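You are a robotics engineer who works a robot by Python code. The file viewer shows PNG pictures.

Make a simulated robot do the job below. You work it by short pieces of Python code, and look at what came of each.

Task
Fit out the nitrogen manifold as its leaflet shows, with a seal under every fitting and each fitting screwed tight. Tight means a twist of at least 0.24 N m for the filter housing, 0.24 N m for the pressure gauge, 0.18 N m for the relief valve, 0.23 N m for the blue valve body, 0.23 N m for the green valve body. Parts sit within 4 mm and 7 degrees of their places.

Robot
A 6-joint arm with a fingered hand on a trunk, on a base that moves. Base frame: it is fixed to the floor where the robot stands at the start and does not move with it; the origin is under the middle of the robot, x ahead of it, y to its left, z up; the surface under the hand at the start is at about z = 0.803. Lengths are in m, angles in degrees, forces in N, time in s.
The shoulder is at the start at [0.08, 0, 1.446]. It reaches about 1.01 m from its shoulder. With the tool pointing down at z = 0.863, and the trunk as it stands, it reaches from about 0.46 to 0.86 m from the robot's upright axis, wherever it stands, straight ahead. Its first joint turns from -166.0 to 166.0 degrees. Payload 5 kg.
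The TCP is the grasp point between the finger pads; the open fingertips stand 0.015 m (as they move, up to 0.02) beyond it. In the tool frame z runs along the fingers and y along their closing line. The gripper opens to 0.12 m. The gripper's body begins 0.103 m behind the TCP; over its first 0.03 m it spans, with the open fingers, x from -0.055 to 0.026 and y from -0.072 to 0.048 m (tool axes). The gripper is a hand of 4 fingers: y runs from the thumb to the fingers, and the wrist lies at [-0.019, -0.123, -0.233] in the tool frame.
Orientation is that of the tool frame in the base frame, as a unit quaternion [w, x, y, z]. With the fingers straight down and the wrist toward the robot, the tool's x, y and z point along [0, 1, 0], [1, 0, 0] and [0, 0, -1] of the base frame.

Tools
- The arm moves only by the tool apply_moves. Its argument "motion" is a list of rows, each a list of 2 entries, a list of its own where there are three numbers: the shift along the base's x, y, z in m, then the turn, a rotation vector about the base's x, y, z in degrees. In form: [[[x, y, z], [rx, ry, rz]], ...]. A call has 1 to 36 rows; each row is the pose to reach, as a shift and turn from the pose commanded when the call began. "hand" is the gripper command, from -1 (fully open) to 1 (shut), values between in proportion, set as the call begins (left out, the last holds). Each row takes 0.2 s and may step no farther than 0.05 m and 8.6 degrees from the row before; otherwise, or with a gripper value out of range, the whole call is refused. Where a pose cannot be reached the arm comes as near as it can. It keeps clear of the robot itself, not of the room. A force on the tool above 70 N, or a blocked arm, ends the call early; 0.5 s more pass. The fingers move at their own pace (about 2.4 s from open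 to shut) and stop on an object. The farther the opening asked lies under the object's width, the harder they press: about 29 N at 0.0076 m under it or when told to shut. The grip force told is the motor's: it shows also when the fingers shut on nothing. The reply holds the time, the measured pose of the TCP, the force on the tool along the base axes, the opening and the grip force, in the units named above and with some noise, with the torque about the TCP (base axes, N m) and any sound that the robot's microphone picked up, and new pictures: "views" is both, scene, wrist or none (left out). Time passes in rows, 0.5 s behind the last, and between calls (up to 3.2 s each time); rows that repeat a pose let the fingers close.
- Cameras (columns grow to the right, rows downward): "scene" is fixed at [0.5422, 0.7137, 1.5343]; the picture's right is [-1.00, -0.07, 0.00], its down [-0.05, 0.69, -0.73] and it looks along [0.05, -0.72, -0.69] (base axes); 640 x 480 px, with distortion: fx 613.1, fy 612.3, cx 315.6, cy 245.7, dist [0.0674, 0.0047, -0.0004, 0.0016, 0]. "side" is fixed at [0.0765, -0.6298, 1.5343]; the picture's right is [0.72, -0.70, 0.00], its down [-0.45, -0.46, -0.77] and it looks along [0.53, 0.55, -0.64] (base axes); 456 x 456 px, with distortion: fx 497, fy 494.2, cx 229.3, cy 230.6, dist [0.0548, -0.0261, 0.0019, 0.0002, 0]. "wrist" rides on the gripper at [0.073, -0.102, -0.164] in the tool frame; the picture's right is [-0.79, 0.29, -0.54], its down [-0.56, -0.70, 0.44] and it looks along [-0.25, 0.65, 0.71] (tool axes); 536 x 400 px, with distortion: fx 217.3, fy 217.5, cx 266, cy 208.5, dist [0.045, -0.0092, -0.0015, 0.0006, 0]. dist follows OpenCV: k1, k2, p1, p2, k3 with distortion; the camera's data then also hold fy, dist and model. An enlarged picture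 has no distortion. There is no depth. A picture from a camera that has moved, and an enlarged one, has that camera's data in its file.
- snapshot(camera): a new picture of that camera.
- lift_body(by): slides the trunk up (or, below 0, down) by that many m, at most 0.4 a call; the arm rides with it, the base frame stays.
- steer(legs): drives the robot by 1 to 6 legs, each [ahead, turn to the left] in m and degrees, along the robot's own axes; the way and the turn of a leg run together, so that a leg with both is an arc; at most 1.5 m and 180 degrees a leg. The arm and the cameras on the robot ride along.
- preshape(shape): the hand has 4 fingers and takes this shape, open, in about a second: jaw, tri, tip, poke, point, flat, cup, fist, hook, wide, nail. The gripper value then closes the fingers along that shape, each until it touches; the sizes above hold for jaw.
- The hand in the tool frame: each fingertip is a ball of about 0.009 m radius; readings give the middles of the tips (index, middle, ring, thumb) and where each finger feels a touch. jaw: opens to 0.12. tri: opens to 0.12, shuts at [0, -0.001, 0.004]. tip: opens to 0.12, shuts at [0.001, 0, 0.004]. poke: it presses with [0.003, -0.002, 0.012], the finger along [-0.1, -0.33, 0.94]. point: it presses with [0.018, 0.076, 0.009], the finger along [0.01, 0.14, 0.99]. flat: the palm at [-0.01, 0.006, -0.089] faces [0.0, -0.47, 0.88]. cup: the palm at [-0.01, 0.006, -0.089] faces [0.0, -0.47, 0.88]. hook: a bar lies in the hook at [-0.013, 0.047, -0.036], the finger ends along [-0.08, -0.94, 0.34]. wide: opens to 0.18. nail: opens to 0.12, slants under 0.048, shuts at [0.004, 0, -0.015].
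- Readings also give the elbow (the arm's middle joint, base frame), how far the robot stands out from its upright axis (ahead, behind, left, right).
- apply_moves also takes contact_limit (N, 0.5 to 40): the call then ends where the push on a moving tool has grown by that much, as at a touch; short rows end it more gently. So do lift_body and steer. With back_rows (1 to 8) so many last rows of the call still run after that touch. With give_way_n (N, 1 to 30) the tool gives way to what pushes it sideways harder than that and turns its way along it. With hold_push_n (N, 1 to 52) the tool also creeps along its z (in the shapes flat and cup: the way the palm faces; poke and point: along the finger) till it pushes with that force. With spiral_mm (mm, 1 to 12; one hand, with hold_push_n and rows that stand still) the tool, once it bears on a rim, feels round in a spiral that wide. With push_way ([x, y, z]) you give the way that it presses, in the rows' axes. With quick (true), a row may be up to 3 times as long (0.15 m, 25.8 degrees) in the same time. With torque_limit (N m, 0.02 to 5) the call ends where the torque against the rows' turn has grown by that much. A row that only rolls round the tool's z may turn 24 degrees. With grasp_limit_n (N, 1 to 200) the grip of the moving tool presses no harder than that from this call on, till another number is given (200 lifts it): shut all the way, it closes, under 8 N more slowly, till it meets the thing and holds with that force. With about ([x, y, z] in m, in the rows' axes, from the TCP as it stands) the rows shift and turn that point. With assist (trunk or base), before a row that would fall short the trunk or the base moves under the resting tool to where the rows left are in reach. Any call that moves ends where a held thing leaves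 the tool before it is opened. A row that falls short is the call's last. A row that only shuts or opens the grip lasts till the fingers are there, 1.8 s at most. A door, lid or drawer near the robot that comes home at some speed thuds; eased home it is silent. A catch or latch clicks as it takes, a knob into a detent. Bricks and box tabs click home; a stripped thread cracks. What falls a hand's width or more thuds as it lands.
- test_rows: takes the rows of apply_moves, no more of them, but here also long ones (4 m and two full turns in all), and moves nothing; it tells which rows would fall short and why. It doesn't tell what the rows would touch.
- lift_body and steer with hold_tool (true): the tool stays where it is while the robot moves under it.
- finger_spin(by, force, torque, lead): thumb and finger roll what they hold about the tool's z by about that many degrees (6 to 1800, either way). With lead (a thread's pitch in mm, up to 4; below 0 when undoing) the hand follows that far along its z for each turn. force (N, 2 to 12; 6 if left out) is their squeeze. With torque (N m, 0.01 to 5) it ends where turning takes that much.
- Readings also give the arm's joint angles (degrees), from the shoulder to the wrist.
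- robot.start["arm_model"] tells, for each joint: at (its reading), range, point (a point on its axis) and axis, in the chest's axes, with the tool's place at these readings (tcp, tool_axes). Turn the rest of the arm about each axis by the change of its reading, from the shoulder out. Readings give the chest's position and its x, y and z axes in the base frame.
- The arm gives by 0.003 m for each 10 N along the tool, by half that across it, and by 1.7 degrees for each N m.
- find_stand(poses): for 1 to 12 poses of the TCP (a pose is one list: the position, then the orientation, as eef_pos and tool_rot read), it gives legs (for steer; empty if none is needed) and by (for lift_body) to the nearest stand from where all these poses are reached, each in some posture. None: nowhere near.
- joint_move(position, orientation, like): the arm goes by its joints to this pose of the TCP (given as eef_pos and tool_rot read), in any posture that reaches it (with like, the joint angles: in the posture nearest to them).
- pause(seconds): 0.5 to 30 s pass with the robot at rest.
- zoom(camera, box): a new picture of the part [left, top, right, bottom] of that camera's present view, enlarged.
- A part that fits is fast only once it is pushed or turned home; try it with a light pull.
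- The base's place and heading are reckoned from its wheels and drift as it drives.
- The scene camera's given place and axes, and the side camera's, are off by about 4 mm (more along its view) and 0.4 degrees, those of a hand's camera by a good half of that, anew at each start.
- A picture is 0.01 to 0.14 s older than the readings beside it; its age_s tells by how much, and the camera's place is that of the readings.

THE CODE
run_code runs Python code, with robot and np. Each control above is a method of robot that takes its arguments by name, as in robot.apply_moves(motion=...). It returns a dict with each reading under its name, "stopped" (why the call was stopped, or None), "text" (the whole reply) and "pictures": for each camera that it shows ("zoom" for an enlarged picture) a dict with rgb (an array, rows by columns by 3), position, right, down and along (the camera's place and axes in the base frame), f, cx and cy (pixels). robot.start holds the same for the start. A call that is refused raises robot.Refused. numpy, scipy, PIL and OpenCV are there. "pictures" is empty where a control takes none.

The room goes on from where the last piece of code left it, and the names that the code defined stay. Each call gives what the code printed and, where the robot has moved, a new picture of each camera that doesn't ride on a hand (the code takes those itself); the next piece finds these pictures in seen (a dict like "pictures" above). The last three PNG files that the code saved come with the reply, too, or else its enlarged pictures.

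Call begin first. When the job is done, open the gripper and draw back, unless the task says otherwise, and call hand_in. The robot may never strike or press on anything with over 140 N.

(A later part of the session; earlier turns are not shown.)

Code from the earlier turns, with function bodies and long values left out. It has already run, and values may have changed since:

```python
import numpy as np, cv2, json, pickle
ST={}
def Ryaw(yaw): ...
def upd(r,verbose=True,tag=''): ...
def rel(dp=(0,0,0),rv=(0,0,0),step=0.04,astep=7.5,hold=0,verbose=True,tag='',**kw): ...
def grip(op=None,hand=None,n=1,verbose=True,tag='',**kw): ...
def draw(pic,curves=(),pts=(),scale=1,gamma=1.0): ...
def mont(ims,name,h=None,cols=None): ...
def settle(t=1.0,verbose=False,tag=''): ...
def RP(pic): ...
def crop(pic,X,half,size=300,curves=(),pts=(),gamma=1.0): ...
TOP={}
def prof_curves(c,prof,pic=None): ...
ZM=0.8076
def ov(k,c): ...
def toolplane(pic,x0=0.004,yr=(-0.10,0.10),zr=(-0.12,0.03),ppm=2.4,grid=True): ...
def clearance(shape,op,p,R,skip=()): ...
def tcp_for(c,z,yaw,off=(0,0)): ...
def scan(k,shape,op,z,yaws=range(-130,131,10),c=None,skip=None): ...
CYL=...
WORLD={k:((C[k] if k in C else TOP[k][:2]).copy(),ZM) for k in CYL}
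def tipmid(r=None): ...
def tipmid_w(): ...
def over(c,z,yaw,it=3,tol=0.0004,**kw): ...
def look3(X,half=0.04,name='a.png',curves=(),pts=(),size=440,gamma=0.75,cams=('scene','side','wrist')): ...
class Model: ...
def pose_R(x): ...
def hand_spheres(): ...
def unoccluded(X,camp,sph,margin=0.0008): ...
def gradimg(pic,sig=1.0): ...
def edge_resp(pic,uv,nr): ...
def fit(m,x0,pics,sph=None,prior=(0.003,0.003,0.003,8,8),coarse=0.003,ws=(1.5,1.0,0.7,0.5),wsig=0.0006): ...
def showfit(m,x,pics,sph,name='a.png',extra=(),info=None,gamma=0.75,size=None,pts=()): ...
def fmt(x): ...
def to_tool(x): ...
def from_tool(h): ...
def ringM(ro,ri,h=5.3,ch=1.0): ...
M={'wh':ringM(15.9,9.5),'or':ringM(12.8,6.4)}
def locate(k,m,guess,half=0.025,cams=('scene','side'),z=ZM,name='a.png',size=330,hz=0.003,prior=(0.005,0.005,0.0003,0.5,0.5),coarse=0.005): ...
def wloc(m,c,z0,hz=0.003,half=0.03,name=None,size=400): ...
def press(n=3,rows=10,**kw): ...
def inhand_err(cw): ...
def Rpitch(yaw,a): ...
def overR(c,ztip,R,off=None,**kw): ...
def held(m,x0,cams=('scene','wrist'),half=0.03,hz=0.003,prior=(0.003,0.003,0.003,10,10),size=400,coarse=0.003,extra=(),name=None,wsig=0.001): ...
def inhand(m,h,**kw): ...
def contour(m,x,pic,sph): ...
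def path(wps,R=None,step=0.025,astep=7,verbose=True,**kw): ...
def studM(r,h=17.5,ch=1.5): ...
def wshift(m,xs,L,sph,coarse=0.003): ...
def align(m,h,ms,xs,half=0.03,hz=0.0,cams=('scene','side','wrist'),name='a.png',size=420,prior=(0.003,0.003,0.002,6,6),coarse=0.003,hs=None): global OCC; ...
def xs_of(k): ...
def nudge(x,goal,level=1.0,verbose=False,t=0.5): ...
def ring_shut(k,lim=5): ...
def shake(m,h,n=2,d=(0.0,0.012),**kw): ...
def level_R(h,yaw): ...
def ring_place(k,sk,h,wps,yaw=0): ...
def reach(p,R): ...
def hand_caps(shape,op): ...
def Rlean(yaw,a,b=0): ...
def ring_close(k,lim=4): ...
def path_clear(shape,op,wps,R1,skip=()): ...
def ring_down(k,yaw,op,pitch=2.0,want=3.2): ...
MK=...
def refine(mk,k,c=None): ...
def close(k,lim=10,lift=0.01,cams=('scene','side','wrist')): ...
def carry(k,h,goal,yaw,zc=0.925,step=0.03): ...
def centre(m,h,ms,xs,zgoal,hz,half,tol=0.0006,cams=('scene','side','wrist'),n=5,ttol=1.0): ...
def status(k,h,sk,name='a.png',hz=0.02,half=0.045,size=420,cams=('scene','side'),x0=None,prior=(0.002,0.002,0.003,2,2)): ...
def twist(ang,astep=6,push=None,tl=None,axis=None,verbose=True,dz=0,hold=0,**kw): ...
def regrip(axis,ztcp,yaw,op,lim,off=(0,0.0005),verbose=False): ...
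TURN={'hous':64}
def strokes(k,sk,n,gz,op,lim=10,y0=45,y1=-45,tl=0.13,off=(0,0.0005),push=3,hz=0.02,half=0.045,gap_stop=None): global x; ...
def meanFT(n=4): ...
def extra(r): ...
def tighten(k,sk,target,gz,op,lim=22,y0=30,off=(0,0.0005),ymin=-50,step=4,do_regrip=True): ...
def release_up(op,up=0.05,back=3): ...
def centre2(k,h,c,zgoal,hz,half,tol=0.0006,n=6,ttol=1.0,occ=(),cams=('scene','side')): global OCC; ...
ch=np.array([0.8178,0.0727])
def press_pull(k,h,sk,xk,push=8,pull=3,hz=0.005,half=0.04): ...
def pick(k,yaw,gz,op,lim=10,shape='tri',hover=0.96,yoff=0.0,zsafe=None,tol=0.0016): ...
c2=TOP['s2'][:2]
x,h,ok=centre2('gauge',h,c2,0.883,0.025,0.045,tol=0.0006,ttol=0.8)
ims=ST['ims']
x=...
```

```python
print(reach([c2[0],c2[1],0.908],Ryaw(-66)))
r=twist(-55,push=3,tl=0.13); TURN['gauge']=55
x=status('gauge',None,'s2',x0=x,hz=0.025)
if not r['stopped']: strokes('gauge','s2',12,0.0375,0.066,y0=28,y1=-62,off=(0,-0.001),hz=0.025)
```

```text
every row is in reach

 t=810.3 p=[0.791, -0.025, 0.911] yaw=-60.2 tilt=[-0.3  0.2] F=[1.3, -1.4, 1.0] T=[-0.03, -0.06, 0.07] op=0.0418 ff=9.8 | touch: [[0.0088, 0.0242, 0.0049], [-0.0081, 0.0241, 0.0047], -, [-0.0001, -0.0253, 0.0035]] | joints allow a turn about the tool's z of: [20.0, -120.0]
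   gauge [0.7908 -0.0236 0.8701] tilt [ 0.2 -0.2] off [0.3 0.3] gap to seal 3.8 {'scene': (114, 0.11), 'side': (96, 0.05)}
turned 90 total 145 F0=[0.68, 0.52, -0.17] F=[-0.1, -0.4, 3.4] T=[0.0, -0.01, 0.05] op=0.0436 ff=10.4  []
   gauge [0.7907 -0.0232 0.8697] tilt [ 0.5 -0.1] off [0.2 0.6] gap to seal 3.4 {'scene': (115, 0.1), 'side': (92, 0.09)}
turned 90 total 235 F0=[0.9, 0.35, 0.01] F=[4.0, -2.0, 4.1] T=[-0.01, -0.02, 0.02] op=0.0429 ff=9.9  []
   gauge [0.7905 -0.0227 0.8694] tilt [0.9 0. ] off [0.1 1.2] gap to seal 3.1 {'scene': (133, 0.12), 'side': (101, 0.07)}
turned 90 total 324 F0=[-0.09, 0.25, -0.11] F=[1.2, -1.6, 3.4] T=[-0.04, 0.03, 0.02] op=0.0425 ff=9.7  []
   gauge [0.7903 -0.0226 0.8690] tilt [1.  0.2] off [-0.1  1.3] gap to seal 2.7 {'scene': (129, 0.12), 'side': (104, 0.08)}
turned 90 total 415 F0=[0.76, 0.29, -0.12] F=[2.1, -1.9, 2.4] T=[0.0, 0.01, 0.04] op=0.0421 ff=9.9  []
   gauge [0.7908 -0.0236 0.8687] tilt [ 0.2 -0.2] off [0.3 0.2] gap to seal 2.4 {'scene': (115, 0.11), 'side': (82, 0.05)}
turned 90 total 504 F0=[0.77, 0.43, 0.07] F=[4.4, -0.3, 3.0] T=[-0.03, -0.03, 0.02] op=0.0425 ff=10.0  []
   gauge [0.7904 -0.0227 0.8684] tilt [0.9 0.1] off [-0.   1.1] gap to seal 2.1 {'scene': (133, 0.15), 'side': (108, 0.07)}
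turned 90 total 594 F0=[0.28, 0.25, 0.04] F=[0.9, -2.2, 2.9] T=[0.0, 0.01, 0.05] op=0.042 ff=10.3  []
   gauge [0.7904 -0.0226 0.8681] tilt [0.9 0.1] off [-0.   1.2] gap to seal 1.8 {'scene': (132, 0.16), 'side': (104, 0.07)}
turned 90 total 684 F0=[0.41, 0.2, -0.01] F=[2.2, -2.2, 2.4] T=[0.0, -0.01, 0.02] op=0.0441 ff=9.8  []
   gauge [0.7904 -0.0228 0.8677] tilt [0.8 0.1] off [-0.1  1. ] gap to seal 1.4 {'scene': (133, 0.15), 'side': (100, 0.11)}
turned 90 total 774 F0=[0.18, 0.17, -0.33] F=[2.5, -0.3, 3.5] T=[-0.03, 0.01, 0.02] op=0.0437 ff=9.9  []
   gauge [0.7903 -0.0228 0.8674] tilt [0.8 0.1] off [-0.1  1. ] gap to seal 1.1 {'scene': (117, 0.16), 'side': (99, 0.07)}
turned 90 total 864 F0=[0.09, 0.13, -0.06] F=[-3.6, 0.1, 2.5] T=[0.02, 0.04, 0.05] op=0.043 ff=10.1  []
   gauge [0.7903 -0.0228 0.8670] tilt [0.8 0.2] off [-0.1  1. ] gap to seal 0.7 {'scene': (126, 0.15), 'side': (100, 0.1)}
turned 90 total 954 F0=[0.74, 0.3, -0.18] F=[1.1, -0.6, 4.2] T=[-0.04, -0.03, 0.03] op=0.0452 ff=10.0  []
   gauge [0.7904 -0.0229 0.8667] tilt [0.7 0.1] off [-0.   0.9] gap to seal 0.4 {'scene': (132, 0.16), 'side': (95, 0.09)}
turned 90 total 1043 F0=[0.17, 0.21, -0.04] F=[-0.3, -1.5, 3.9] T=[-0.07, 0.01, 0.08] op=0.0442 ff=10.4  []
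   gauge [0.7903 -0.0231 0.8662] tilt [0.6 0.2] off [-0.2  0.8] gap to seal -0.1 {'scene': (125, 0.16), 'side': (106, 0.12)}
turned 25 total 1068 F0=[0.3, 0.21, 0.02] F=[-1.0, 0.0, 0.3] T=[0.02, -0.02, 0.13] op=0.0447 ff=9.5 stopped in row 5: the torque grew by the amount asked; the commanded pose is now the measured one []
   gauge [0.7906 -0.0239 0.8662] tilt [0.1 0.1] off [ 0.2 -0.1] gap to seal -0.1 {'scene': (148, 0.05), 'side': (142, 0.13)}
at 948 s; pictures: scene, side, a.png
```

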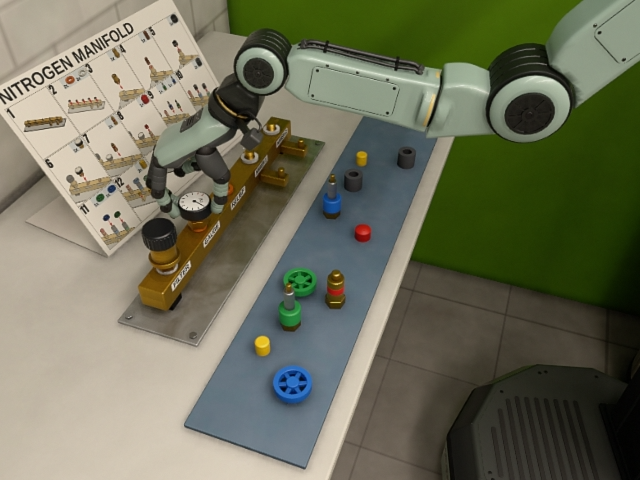

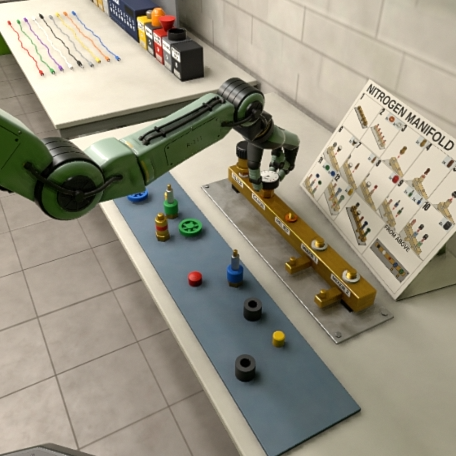

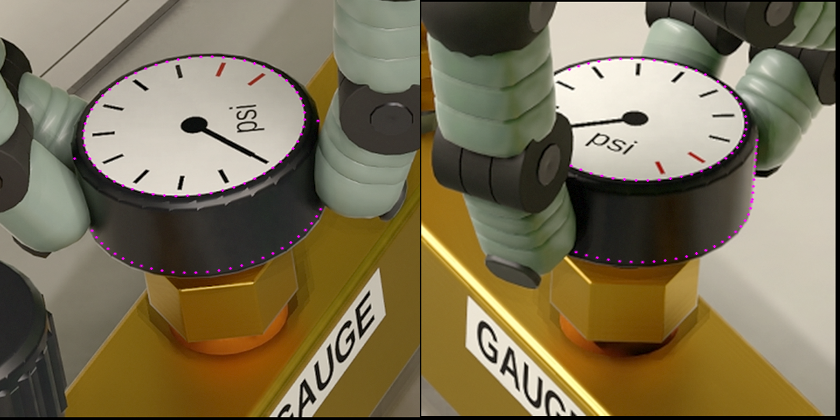

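```python
ims=[draw(p,gamma=0.75) for p in ST['L'].values()]
print(tighten('gauge','s2',0.31,0.0375,0.066,lim=20,y0=20,off=(0,-0.001)))
x=status('gauge',None,'s2',x0=x,hz=0.025,name=None); mont(ims+[draw(p,gamma=0.75) for p in ST['L'].values()],'a.png',360,4)
```

```text
start [ 0.5 -2.5  0.5] [-0.033  0.033 -0.053] 20.2 0.044
  3.4 deg T=0.135 about axis 0.135 F=[-0.4 -0.  -0.1] ff=20.3 op=0.0436 
  7.3 deg T=0.245 about axis 0.245 F=[ 0.1 -0.6  0.5] ff=20.1 op=0.0435 
  9.3 deg T=0.253 about axis 0.252 F=[ 0.2 -0.8  0.4] ff=20.1 op=0.0432 
  11.2 deg T=0.275 about axis 0.273 F=[ 0.4 -2.6  0.3] ff=20.0 op=0.0432 
  13.2 deg T=0.275 about axis 0.273 F=[-0.  -3.2  0.4] ff=20.0 op=0.0432 
  15.2 deg T=0.293 about axis 0.290 F=[-0.  -3.5 -0.2] ff=20.1 op=0.0432 
  17.2 deg T=0.260 about axis 0.258 F=[-0.1 -3.6  0. ] ff=20.2 op=0.0432 
  19.1 deg T=0.320 about axis 0.319 F=[-0.2 -2.2  1.1] ff=20.0 op=0.0418 
True
   gauge [0.7907 -0.0239 0.8662] tilt [0.1 0. ] off [ 0.2 -0.1] gap to seal -0.1 {'scene': (142, 0.04), 'side': (140, 0.12)}
at 974 s; pictures: scene, side, a.png
```

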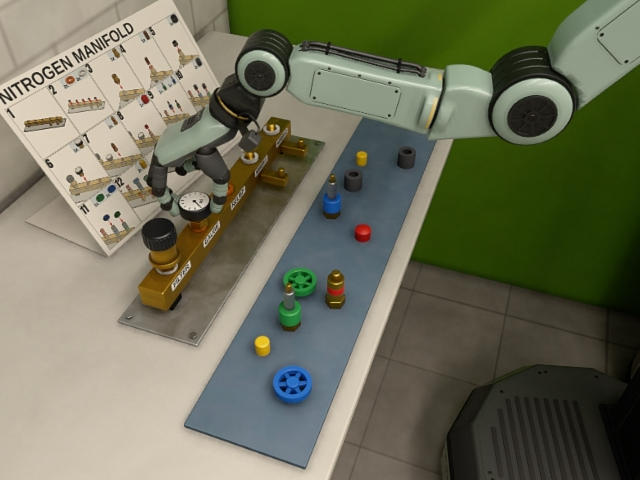

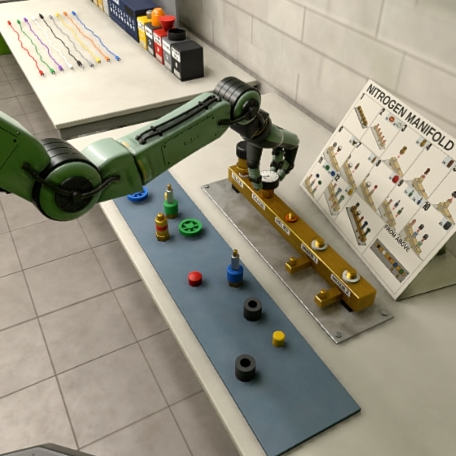

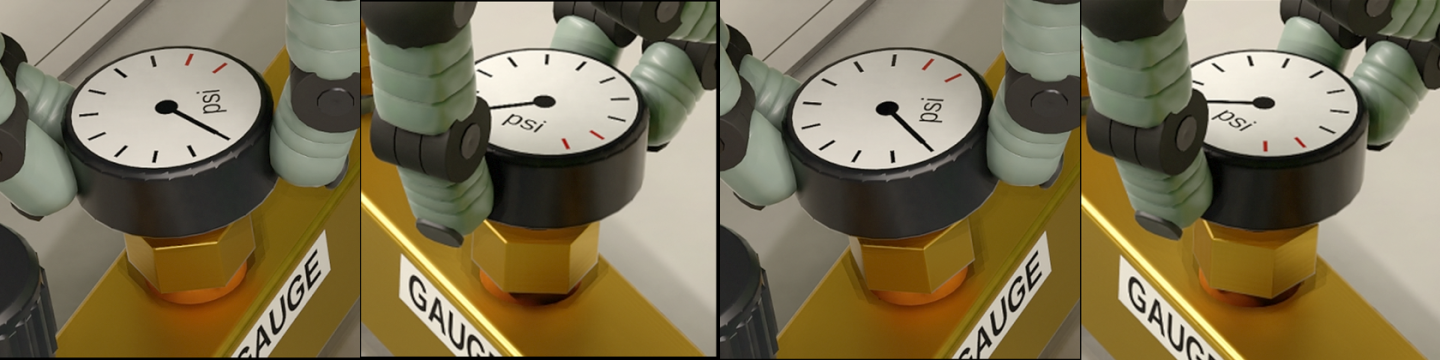

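```python
r=twist(-2,astep=2,verbose=False); F,T=meanFT(8); print(F.round(1),T.round(3),extra(r))
release_up(0.068,0.06)
WORLD['gauge']=(c2.copy(),0.8662)
scan('relief','tri',0.044,ZM+0.036+0.0045)
c3=TOP['s3'][:2]
scan('relief','tri',0.044,0.8663+0.036+0.0045,c=c3,yaws=range(-80,71,10),skip=('relief','or2'))
```

```text
[ 0.5 -0.4  3.1] [ 0.032 -0.039  0.332] []
free hand [ 0.15  0.02 -0.03] [ 0.005 -0.005 -0.005] []
relief tri -130:18 -120:23 -110:27 -100:22 -90:18 -80:14 -70:11 -60:10 -50:9 -40:9 -30:9 -20:9 -10:9 0:9 10:10 20:11 30:12 40:13 50:11 60:13 70:18 80:18 90:17 100:19 110:18 120:14 130:12
relief tri -80:29 -70:31 -60:31 -50:31 -40:31 -30:32 -20:32 -10:32 0:32 10:31 20:31 30:31 40:26 50:22 60:21 70:22
at 985 s; pictures: scene, side
```

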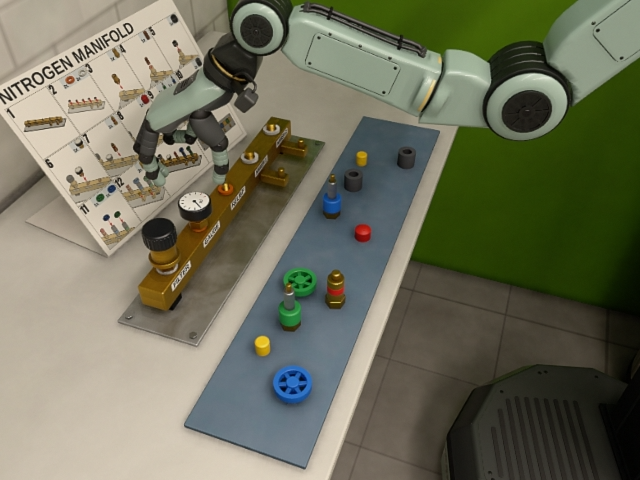

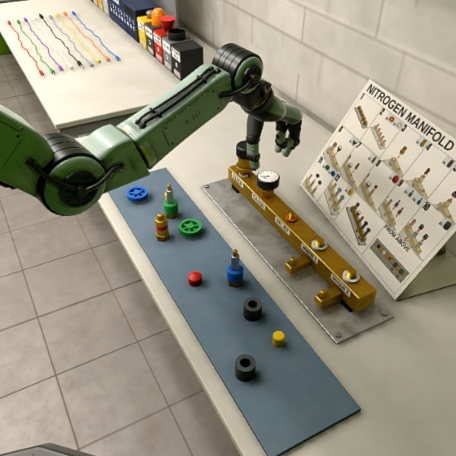

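```python
scan('relief','tri',0.044,ZM+0.043+0.0045,yaws=range(-60,31,10))
pick('relief',-25,0.043,0.044,lim=10,hover=0.97,yoff=0.0)
h=close('relief',10)
```

```text
relief tri -60:16 -50:16 -40:16 -30:16 -20:16 -10:16 0:16 10:16 20:14 30:14
  wrist sees it off by [-0.2  0.5] (232, 0.15)
  wrist sees it off by [0.6 0.2] (256, 0.1)
  part in tool [ 1.5 -0.9  4.9]
  wrist sees it off by [0.6 1.6] (257, 0.1)
  part in tool [ 1.8 -0.3  4.7]
  wrist sees it off by [-0.7  1.7] (264, 0.11)
  part in tool [ 0.3 -1.3  5.1]
 t=1000.9 p=[0.5624, 0.0762, 0.8557] yaw=-25.2 tilt=[ 0.1 -0.1] F=[0.2, -0.3, -0.6] T=[0.02, 0.0, -0.02] op=0.0171 ff=7.2 | mean force: [0.19, -0.21, 0.19] | touch: [[0.006, 0.0101, 0.0042], [-0.0065, 0.0111, 0.0054], -, [0.0004, -0.0126, 0.0026]] | joints allow a turn about the tool's z of: [70.0, -150.0]
   [[0.0107, 0.0158, 0.0045], [-0.0107, 0.0161, 0.0049], [-0.0335, -0.006, -0.0769], [0.0003, -0.0215, 0.0029]]
  held [0.5611 0.0762 0.8079] tilt [-0.4 -0.4] {'scene': (186, 0.13), 'side': (124, 0.13), 'wrist': (184, 0.12), 'wsh': [0.1, -0.9]} tool [-0.5 -1.3 47.8] [ 0.1 -0.4]
 t=1002.7 p=[0.5623, 0.076, 0.8661] yaw=-25.2 tilt=[ 0.1 -0.1] F=[-0.2, -0.4, -1.2] T=[0.01, -0.02, 0.01] op=0.0161 ff=9.9 | mean force: [-0.02, -0.51, -1.66] | touch: [[0.0062, 0.011, 0.005], [-0.0077, 0.0107, 0.0054], -, [-0.0002, -0.0132, 0.0036]]
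  held [0.5623 0.0766 0.8183] tilt [ 0.2 -0.4] {'scene': (179, 0.13), 'side': (112, 0.13), 'wrist': (167, 0.1), 'wsh': [-1.0, -0.4]} tool [ 0.6 -0.3 47.8] [-0.4 -0.2]
at 1003 s; pictures: scene, side, a.png
```

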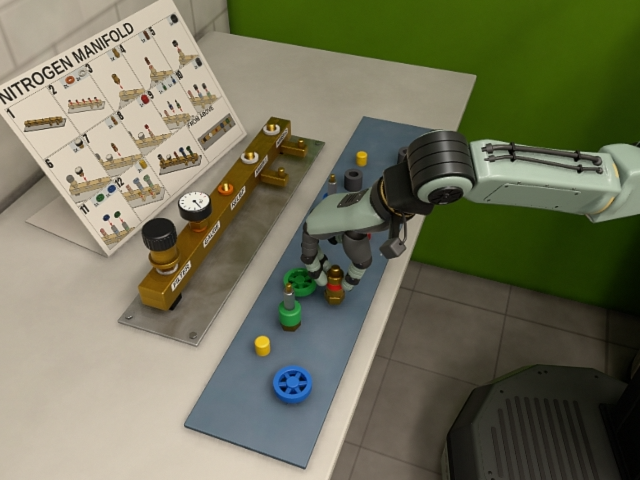

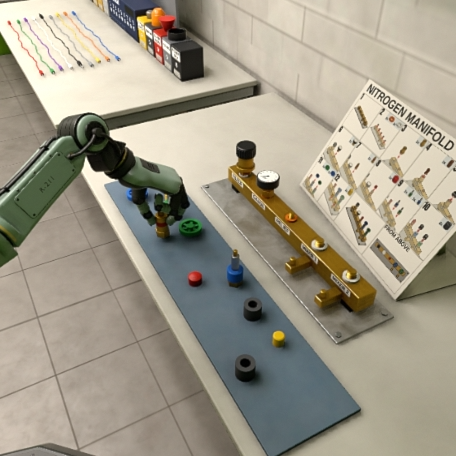

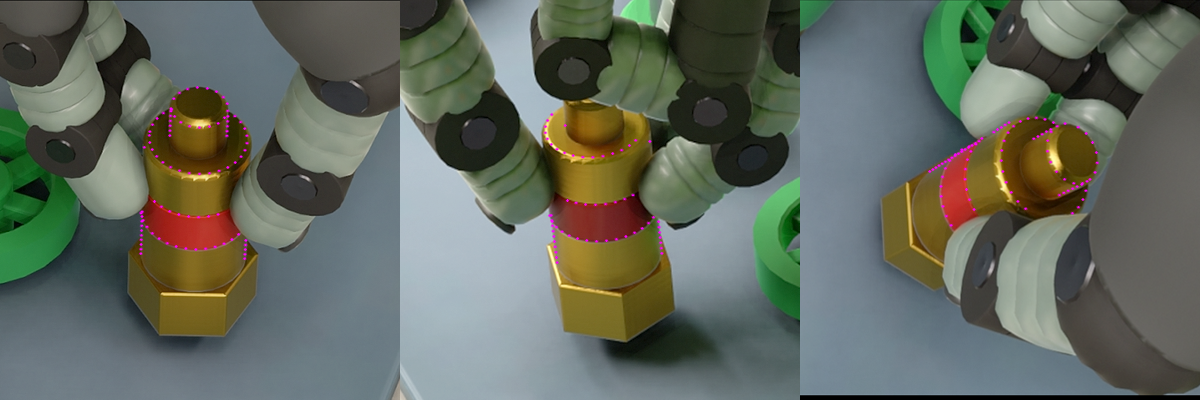

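```python
carry('relief',h,np.r_[c3,0.887],-10,zc=0.93)
x,h,ok=centre2('relief',h,c3,0.883,0.028,0.048,tol=0.0006,ttol=0.8); ims=ST['ims']
if ok:
    r=rel([0,0,-0.018],step=0.002,contact_limit=4); r=settle(0.5,True)
    x=status('relief',h,'s3',hz=0.028,half=0.048,name=None); mont(ims+ST['ims'],'a.png',360,4)
```

```text
t=1010.6 p=[0.7641, -0.121, 0.9362] yaw=-10.1 tilt=[-0.3 -0.2] F=[-0.1, 0.3, -2.0] T=[0.01, 0.01, 0.0] op=0.0175 ff=9.4 | mean force: [-0.39, -0.01, -1.91] | touch: [[0.0067, 0.011, 0.0053], [-0.0067, 0.0106, 0.0041], -, [0.0002, -0.0131, 0.0024]]
  part [0.7619 -0.1207 0.8887] tilt [0.6 2. ] off [-1.  -0.6] {'scene': (184, 0.13), 'side': (174, 0.11)}
  part [0.7627 -0.1200 0.8833] tilt [0.2 0.1] off [-0.3  0.1] {'scene': (185, 0.14), 'side': (178, 0.13)}
 t=1014.0 p=[0.7644, -0.1194, 0.9185] yaw=-10.1 tilt=[ 1.2 -0.9] F=[0.1, 0.9, -1.2] T=[0.02, 0.02, 0.02] op=0.0187 ff=10.0 | touch: [[0.0075, 0.0098, 0.0049], [-0.0071, 0.0101, 0.004], -, [-0.0007, -0.0131, 0.0023]] | joints allow a turn about the tool's z of: [90.0, -70.0] | stopped in row 9: the force on the tool changed by as much as was asked; the commanded pose now lies on the row's line, as far along as the tool got
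 t=1014.5 p=[0.7645, -0.1195, 0.9184] yaw=-10.1 tilt=[ 1.2 -0.9] F=[-0.4, 2.4, 1.1] T=[0.01, 0.05, 0.01] op=0.0187 ff=9.9 | mean force: [-1.06, 1.02, -0.38] | touch: [[0.007, 0.0097, 0.0043], [-0.007, 0.0095, 0.0036], -, [0.0002, -0.0132, 0.0026]]
   relief [0.7630 -0.1202 0.8707] tilt [0.2 0.2] off [ 0. -0.] gap to seal 4.4 {'scene': (187, 0.14), 'side': (179, 0.14)}
at 1015 s; pictures: scene, side, a.png
```

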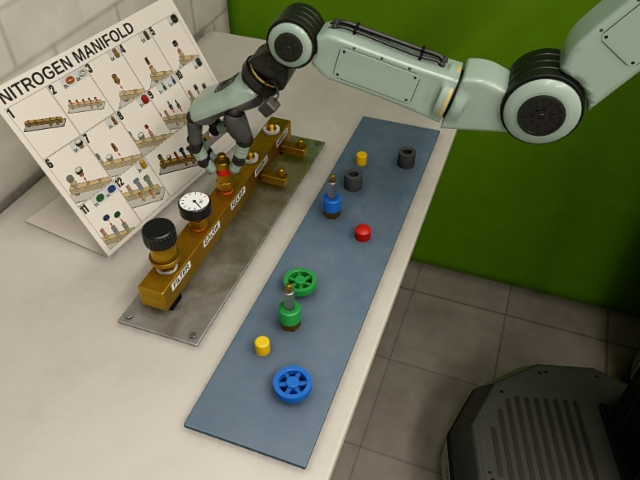

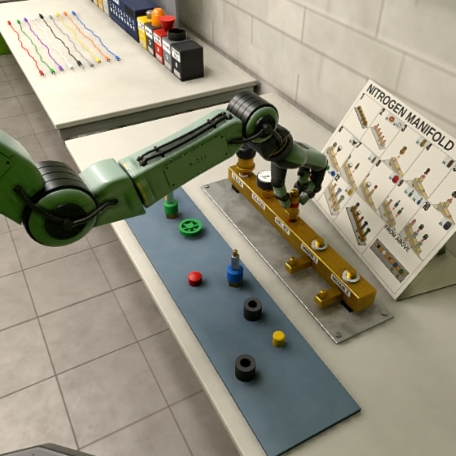

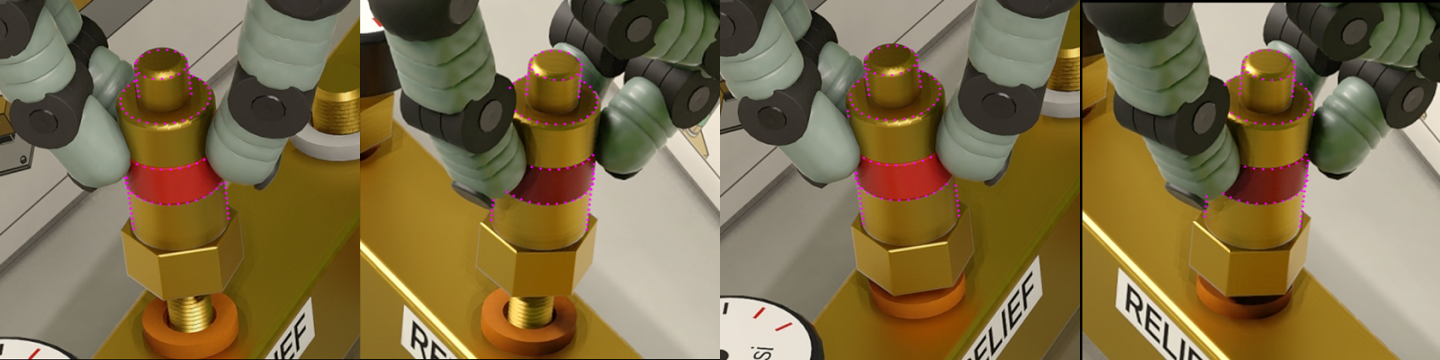

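```python
r=twist(-45,push=3,tl=0.11); TURN['relief']=45
x=status('relief',None,'s3',x0=x,hz=0.028,half=0.048)
if not r['stopped']: strokes('relief','s3',13,0.040,0.042,y0=40,y1=-55,off=(0,-0.0005),hz=0.028,half=0.048,tl=0.11)
```

```text
t=1016.5 p=[0.7645, -0.1197, 0.9181] yaw=-55.1 tilt=[ 0.5 -1.6] F=[-0.9, 0.5, 2.2] T=[-0.01, -0.01, 0.0] op=0.0187 ff=9.2 | touch: [[0.0067, 0.0106, 0.0037], [-0.0079, 0.0105, 0.0041], -, [0.0003, -0.0134, 0.003]] | joints allow a turn about the tool's z of: [40.0, -120.0]
   relief [0.7629 -0.1194 0.8704] tilt [1.  0.6] off [-0.   0.7] gap to seal 4.1 {'scene': (131, 0.1), 'side': (104, 0.15)}
turned 95 total 140 F0=[0.78, 0.47, 0.07] F=[4.8, 0.1, 2.9] T=[-0.04, -0.08, 0.0] op=0.0182 ff=10.1  []
   relief [0.7631 -0.1196 0.8703] tilt [0.5 0.4] off [0.2 0.6] gap to seal 4.0 {'scene': (120, 0.1), 'side': (59, 0.09)}
turned 95 total 235 F0=[0.11, -0.02, 0.28] F=[0.7, -1.6, 2.3] T=[-0.04, 0.05, 0.03] op=0.017 ff=9.8  []
   relief [0.7625 -0.1201 0.8698] tilt [0.2 1.1] off [-0.4  0.1] gap to seal 3.5 {'scene': (120, 0.09), 'side': (94, 0.17)}
turned 95 total 329 F0=[0.86, 0.35, -0.03] F=[-0.3, -1.6, 3.3] T=[-0.03, 0.02, 0.01] op=0.0154 ff=9.8  []
   relief [0.7631 -0.1195 0.8695] tilt [0.5 0.4] off [0.1 0.6] gap to seal 3.2 {'scene': (135, 0.09), 'side': (80, 0.09)}
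turned 95 total 424 F0=[0.25, 0.17, 0.14] F=[2.0, 3.1, 3.7] T=[0.02, -0.02, -0.01] op=0.017 ff=10.6  []
   relief [0.7625 -0.1201 0.8691] tilt [0.2 1. ] off [-0.5  0. ] gap to seal 2.8 {'scene': (122, 0.09), 'side': (83, 0.15)}
turned 95 total 519 F0=[-0.11, 0.14, -0.08] F=[-1.4, 3.2, 3.5] T=[0.04, 0.05, 0.02] op=0.0173 ff=10.2  []
   relief [0.7631 -0.1196 0.8687] tilt [0.6 0.5] off [0.2 0.5] gap to seal 2.4 {'scene': (130, 0.09), 'side': (73, 0.15)}
turned 95 total 614 F0=[-0.31, -0.05, 0.23] F=[3.9, -0.2, 2.3] T=[-0.02, -0.02, 0.03] op=0.0182 ff=10.2  []
   relief [0.7625 -0.1198 0.8681] tilt [0.8 1.1] off [-0.4  0.3] gap to seal 1.8 {'scene': (121, 0.14), 'side': (89, 0.12)}
turned 95 total 709 F0=[0.44, 0.77, 0.29] F=[0.5, 0.5, 3.1] T=[0.01, 0.01, 0.02] op=0.0155 ff=9.4  []
   relief [0.7629 -0.1194 0.8678] tilt [1.2 0.7] off [0.  0.8] gap to seal 1.5 {'scene': (132, 0.11), 'side': (80, 0.15)}
turned 95 total 804 F0=[0.24, 0.42, 0.0] F=[3.8, 2.9, 2.3] T=[-0.01, -0.05, 0.02] op=0.0168 ff=10.2  []
   relief [0.7624 -0.1199 0.8675] tilt [0.7 1.2] off [-0.5  0.3] gap to seal 1.2 {'scene': (117, 0.09), 'side': (84, 0.14)}
turned 95 total 898 F0=[-0.03, 0.11, -0.1] F=[-0.5, 0.9, 3.4] T=[0.01, -0.01, 0.02] op=0.0193 ff=9.3  []
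   relief [0.7630 -0.1197 0.8674] tilt [0.4 0.5] off [0.1 0.5] gap to seal 1.1 {'scene': (127, 0.1), 'side': (74, 0.13)}
turned 95 total 994 F0=[0.11, 0.24, 0.07] F=[2.9, 1.6, 2.7] T=[-0.01, -0.05, 0.02] op=0.0193 ff=10.3  []
   relief [0.7624 -0.1200 0.8670] tilt [0.3 1. ] off [-0.5  0.2] gap to seal 0.7 {'scene': (123, 0.09), 'side': (78, 0.09)}
turned 95 total 1089 F0=[0.55, 0.32, 0.07] F=[0.8, 1.7, 2.5] T=[0.05, 0.01, 0.04] op=0.0197 ff=10.3  []
   relief [0.7628 -0.1195 0.8664] tilt [1.1 0.8] off [-0.1  0.7] gap to seal 0.1 {'scene': (135, 0.13), 'side': (78, 0.16)}
turned 23 total 1111 F0=[0.16, 0.2, 0.23] F=[0.7, 2.0, -0.1] T=[0.05, -0.01, 0.14] op=0.0188 ff=9.6 stopped in row 5: the torque grew by the amount asked; the commanded pose is now the measured one []
   relief [0.7630 -0.1202 0.8667] tilt [0.1 0.3] off [ 0.1 -0.1] gap to seal 0.4 {'scene': (171, 0.18), 'side': (138, 0.14)}
at 1157 s; pictures: scene, side, a.png
```

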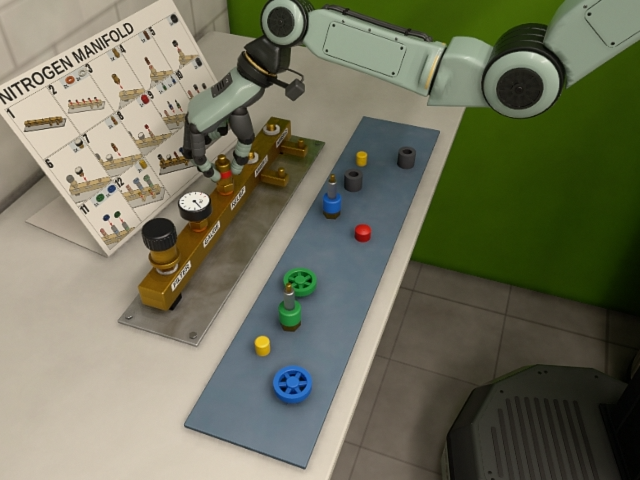

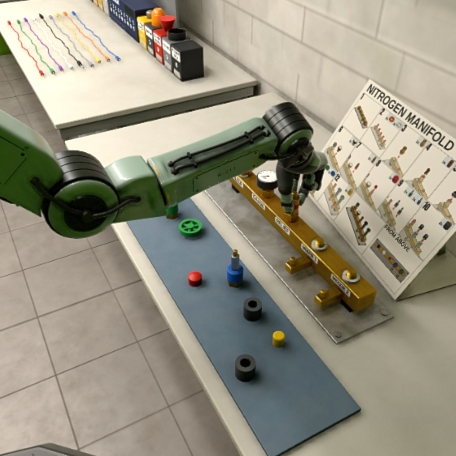

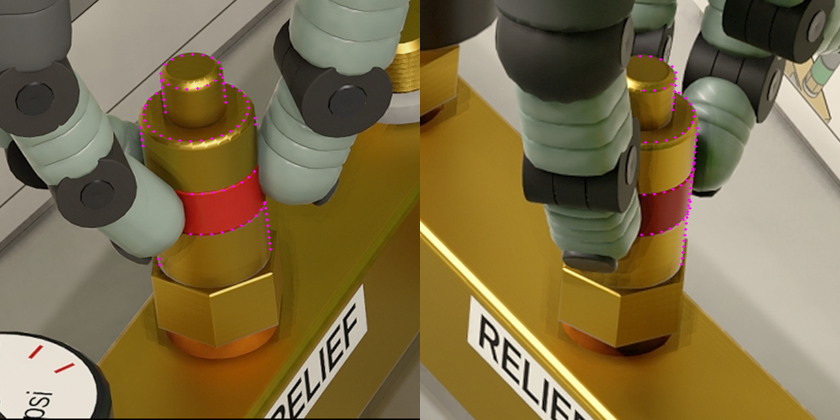

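```python
ims=[draw(p,gamma=0.75) for p in ST['L'].values()]
print(tighten('relief','s3',0.24,0.038,0.042,lim=22,y0=25,off=(0,-0.0005)))
F,T=meanFT(8); print(F.round(1),T.round(3),ST['r'].get('touch'))
x=status('relief',None,'s3',x0=x,hz=0.028,half=0.048,name=None); mont(ims+[draw(p,gamma=0.75) for p in ST['L'].values()],'a.png',360,4)
```

```text
start [-1.   0.4 -0.1] [-0.007 -0.047  0.003] 22.1 0.0166
  3.6 deg T=0.085 about axis 0.088 F=[-1.4  2.1 -0.2] ff=22.2 op=0.0163 
  7.8 deg T=0.105 about axis 0.107 F=[-1.3  2.4 -0.5] ff=21.5 op=0.0159 
  11.7 deg T=0.145 about axis 0.145 F=[-3.5  1.1  0. ] ff=22.2 op=0.0158 
  15.3 deg T=0.210 about axis 0.210 F=[-3.6  0.7 -0.2] ff=21.8 op=0.0152 
  17.5 deg T=0.190 about axis 0.190 F=[-3.9 -0.  -0. ] ff=21.7 op=0.0152 
  19.2 deg T=0.240 about axis 0.230 F=[-4.   0.1 -0.2] ff=21.7 op=0.0147 
  21.2 deg T=0.275 about axis 0.271 F=[-1.3 -2.2  0.1] ff=22.3 op=0.0145 
True
[-1.4 -2.1  0. ] [ 0.01  -0.029  0.269] [[0.0079, 0.0118, 0.006], [-0.0069, 0.0088, 0.0054], None, [0.0013, -0.0119, 0.0027]]
   relief [0.7629 -0.1203 0.8666] tilt [-0.1  0.3] off [-0.  -0.2] gap to seal 0.3 {'scene': (181, 0.15), 'side': (155, 0.14)}
at 1184 s; pictures: scene, side, a.png
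```

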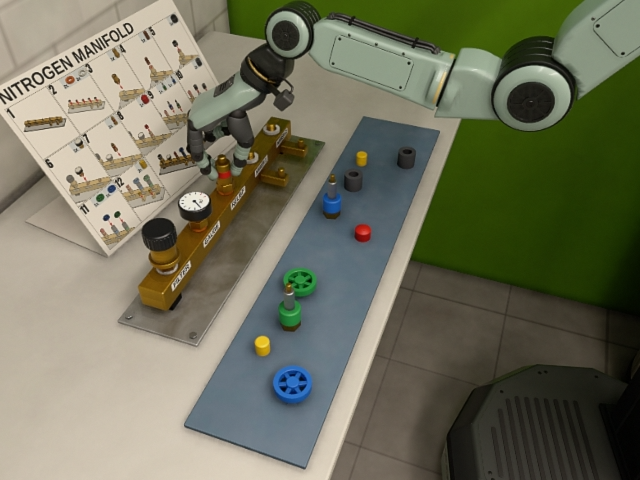

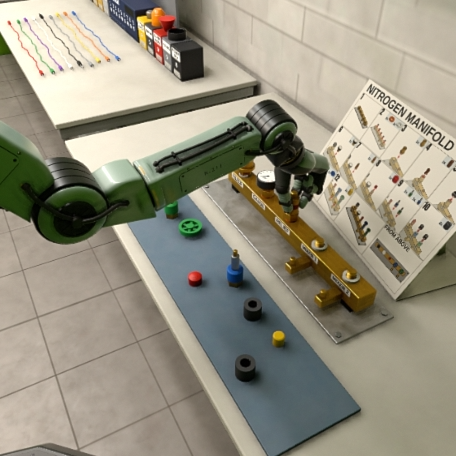

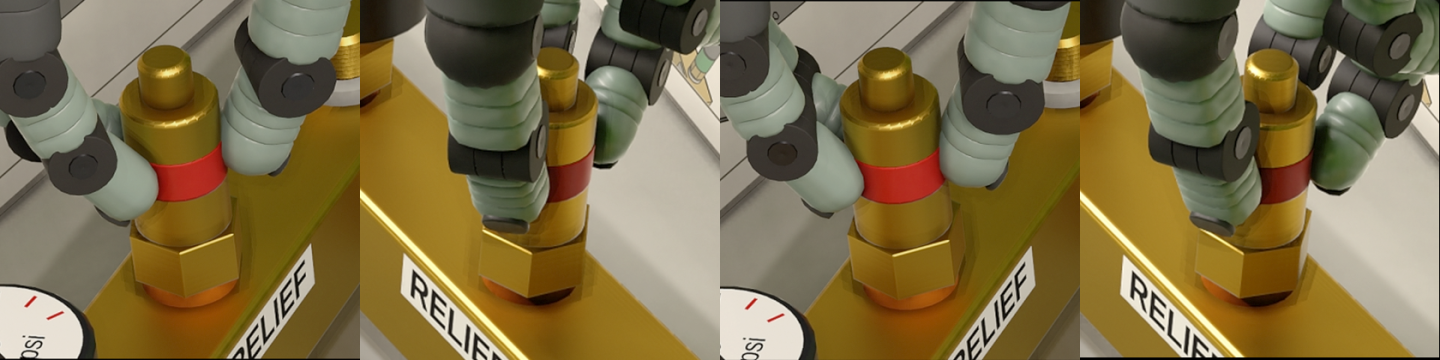

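```python
release_up(0.044,0.06,back=6)
WORLD['relief']=(c3.copy(),0.8666)
scan('red','tri',0.046,ZM+0.013+0.0045,yaws=range(-60,61,10))
pick('red',-5,0.0135,0.046,lim=8,hover=0.98,yoff=0.0)
h=close('red',8)
```

```text
free hand [-0.2   0.28  0.04] [-0.002 -0.017 -0.005] []
red tri -60:5 -50:6 -40:7 -30:5 -20:7 -10:12 0:14 10:14 20:16 30:20 40:25 50:27 60:28
  wrist sees it off by [-0.5 -0.6] (129, 0.11)
  wrist sees it off by [-0.5  0.3] (145, 0.12)
  part in tool [ 0.5 -0.9  5.1]
 t=1202.3 p=[0.5223, -0.0782, 0.8265] yaw=-4.8 tilt=[0.2 0.2] F=[0.1, -0.3, 0.6] T=[0.01, -0.01, -0.02] op=0.019 ff=8.2 | mean force: [0.03, -0.04, 0.41] | touch: [[0.0078, 0.0119, 0.0063], [-0.0083, 0.0111, 0.004], -, [-0.0005, -0.0127, 0.0034]] | joints allow a turn about the tool's z of: [110.0, -110.0]
   [[0.0112, 0.018, 0.0047], [-0.0105, 0.0184, 0.0042], [-0.0324, -0.0063, -0.0759], [-0.0007, -0.0207, 0.0043]]
  held [0.5221 -0.0781 0.8082] tilt [-1.1  1.5] {'scene': (80, 0.06), 'side': (72, 0.07), 'wrist': (79, 0.08), 'wsh': [-0.3, -0.2]} tool [ 0.  -0.3 18.3] [1.4 1.5]
 t=1203.9 p=[0.5224, -0.0785, 0.836] yaw=-4.8 tilt=[0.2 0.2] F=[-0.2, 0.3, 0.6] T=[-0.03, -0.02, -0.02] op=0.0189 ff=8.3 | mean force: [0.37, 0.31, 0.05] | touch: [[0.0079, 0.0123, 0.0063], [-0.0084, 0.0112, 0.0052], -, [-0.0005, -0.0119, 0.004]]
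  held [0.5215 -0.0784 0.8173] tilt [-2.1  2.2] {'scene': (80, 0.08), 'side': (75, 0.06), 'wrist': (79, 0.09), 'wsh': [0.2, -1.8]} tool [ 0.  -0.9 18.7] [2.5 2.2]
at 1204 s; pictures: scene, side, a.png
```

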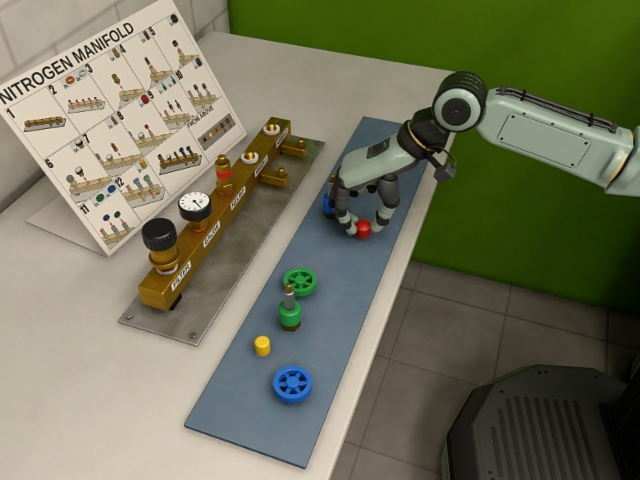

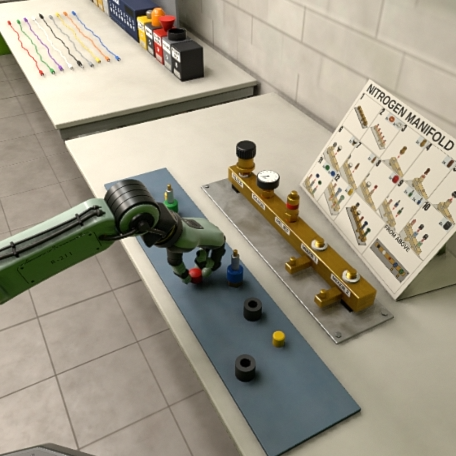

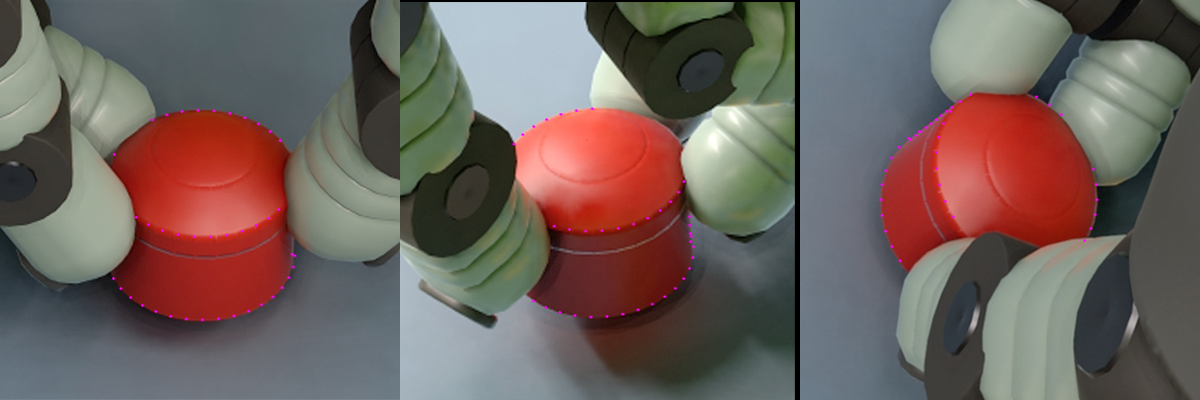

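```python
zt=0.8666+0.0663
carry('red',h,np.r_[c3,zt+0.009],-10,zc=0.955)
x,h,ok=centre2('red',h,c3,zt+0.003,0.003,0.03,tol=0.0005,ttol=1.2); ims=ST['ims']
if ok:
    r=rel([0,0,-0.018],step=0.0015,contact_limit=3); r=settle(0.5,True)
    x=status('red',h,'s3',hz=0.003,name=None,half=0.03); print('foot under the spigot top',zt-x[2]); mont(ims+ST['ims'],'a.png',360,4)
```

```text
t=1211.3 p=[0.7628, -0.1208, 0.9608] yaw=-10.4 tilt=[2.6 2.2] F=[0.5, -0.3, -0.3] T=[0.0, 0.02, 0.03] op=0.0195 ff=8.5 | mean force: [-0.19, 0.15, 0.42] | touch: [[0.008, 0.0119, 0.0066], [-0.0078, 0.0107, 0.0041], -, [0.0, -0.0141, 0.0038]]
  part [0.7626 -0.1198 0.9413] tilt [ 1.7 -1.3] off [-0.4  0.4] {'scene': (76, 0.12), 'side': (75, 0.08)}
  part [0.7631 -0.1199 0.9362] tilt [ 0.2 -0.9] off [0.1 0.2] {'scene': (83, 0.13), 'side': (80, 0.07)}
 t=1215.3 p=[0.7632, -0.1194, 0.9417] yaw=-10.3 tilt=[1.9 0.7] F=[1.9, -1.2, 3.0] T=[0.03, -0.04, -0.01] op=0.0202 ff=8.5 | touch: [[0.0072, 0.0122, 0.0059], [-0.008, 0.0118, 0.0043], -, [-0.0004, -0.0127, 0.0032]] | joints allow a turn about the tool's z of: [100.0, -80.0] | heard: snap | stopped in row 12: the force on the tool changed by as much as was asked; the commanded pose now lies on the row's line, as far along as the tool got
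 t=1215.8 p=[0.7632, -0.1194, 0.9418] yaw=-10.2 tilt=[1.8 0.6] F=[1.5, -0.9, 1.7] T=[-0.04, -0.02, 0.04] op=0.0201 ff=8.3 | mean force: [1.91, -1.17, 1.99] | touch: [[0.0081, 0.012, 0.0057], [-0.0084, 0.0115, 0.0044], -, [0.0002, -0.0138, 0.0021]]
   red [0.7632 -0.1201 0.9219] tilt [ 1.3 -0.3] off [0.3 0. ] gap to seal 55.6 {'scene': (74, 0.11), 'side': (73, 0.1)}
foot under the spigot top 0.010976331628945735
at 1216 s; pictures: scene, side, a.png
```

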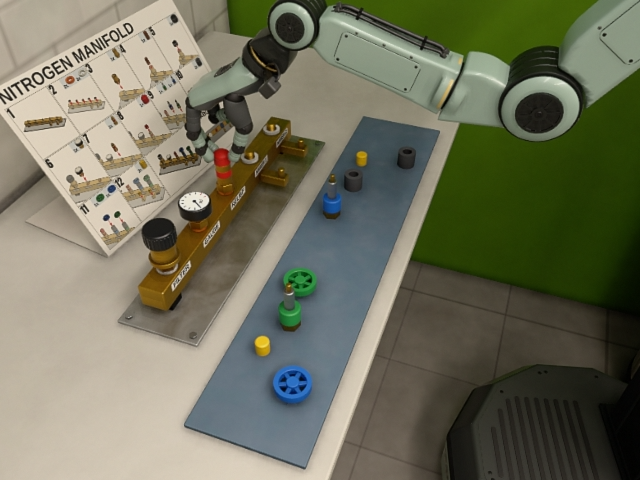

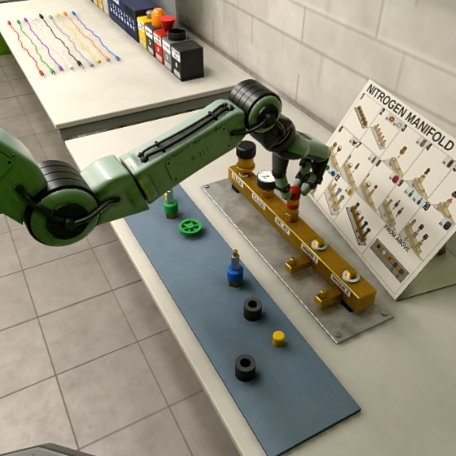

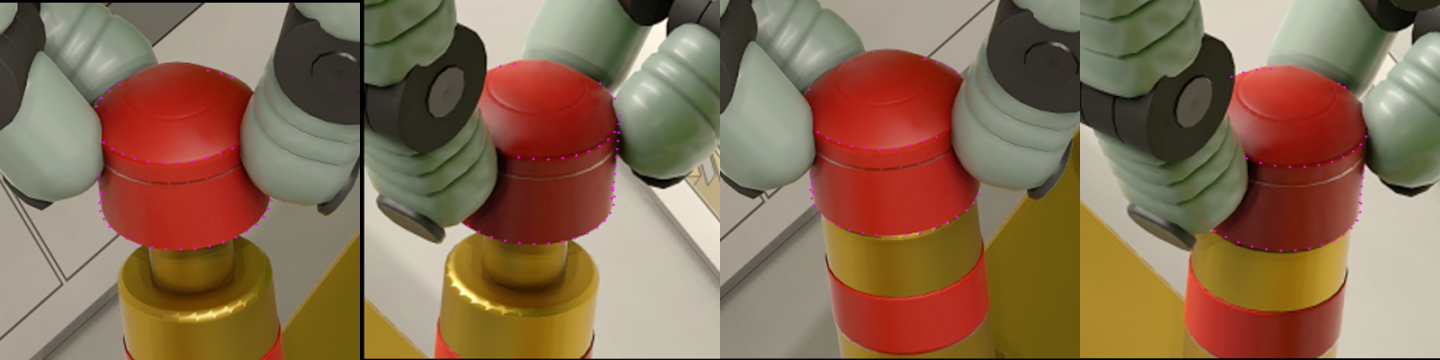

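```python
def press_pull(k,sk,xk,push=6,pull=1.5,hz=0.005,half=0.04):
    r=press(push,8); xa=status(k,None,sk,x0=xk,hz=hz,name=None,half=half); ims=ST['ims']
    F,T=meanFT(1); log=[]
    for i in range(10):
        if F[2]<-pull: break
        r=rel([0,0,0.002 if F[2]>3 else 0.001],verbose=False); F,T=meanFT(1); log.append(round(F[2],1))
        if extra(r): print(extra(r))
    print('pull',log)
    xb=status(k,None,sk,x0=xa,hz=hz,name=None,half=half); mont(ims+ST['ims'],'a.png',300,4)
    if F[2]<-0.5: rel([0,0,-0.001],verbose=False)
    return xb,F
xb,F=press_pull('red','s3',x,hz=0.003,half=0.03)
if abs(xb[2]-x[2])<0.0008:
    release_up(0.048,0.04,back=0); WORLD['red']=(c3.copy(),0.9219)
c4=TOP['s4'][:2]; c5=TOP['s5'][:2]
for k in ['vB','vG']: scan(k,'tri',0.050,ZM+0.028+0.0045,yaws=range(-80,81,10))
scan('vB','tri',0.050,0.8663+0.028+0.0045,c=c4,yaws=range(-80,71,10),skip=('vB','wh2'))
print('own stem',[(op,round(1000*min((np.hypot(P[:,0],P[:,1])-R_)[(P[:,2]<-0.008)&(P[:,2]-R_>-0.075)]),1)) for op in (0.026,0.05) for P,R_ in [hand_caps('tri',op)]])
```

```text
t=1217.6 p=[0.7642, -0.1201, 0.9411] yaw=-10.3 tilt=[1.9 0.6] F=[0.9, -2.3, 7.7] T=[0.02, 0.05, 0.06] op=0.0201 ff=8.0 | mean force: [1.07, -1.9, 4.9] | touch: [[0.0083, 0.011, 0.0053], [-0.0076, 0.011, 0.0047], -, [-0.0003, -0.0144, 0.0042]] | joints allow a turn about the tool's z of: [90.0, -80.0]
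   red [0.7632 -0.1201 0.9219] tilt [ 1.3 -0.1] off [0.3 0.1] gap to seal 55.6 {'scene': (71, 0.09), 'side': (70, 0.1)}
pull [np.float64(4.1), np.float64(1.3), np.float64(0.1), np.float64(-1.4), np.float64(-2.5)]
   red [0.7631 -0.1201 0.9219] tilt [ 1.3 -0. ] off [0.2 0. ] gap to seal 55.6 {'scene': (69, 0.11), 'side': (68, 0.14)}
free hand [ 0.22  0.02 -0.13] [-0.005 -0.005  0.005] []
vB tri -80:25 -70:30 -60:37 -50:40 -40:43 -30:47 -20:50 -10:51 0:53 10:49 20:42 30:36 40:30 50:26 60:24 70:23 80:25
vG tri -80:8 -70:9 -60:11 -50:15 -40:19 -30:25 -20:31 -10:27 0:21 10:16 20:11 30:8 40:6 50:8 60:8 70:7 80:7
vB tri -80:23 -70:23 -60:23 -50:23 -40:24 -30:25 -20:26 -10:26 0:25 10:24 20:23 30:23 40:23 50:23 60:21 70:22
own stem [(0.026, np.float64(18.3)), (0.05, np.float64(24.9))]
at 1229 s; pictures: scene, side, a.png
```

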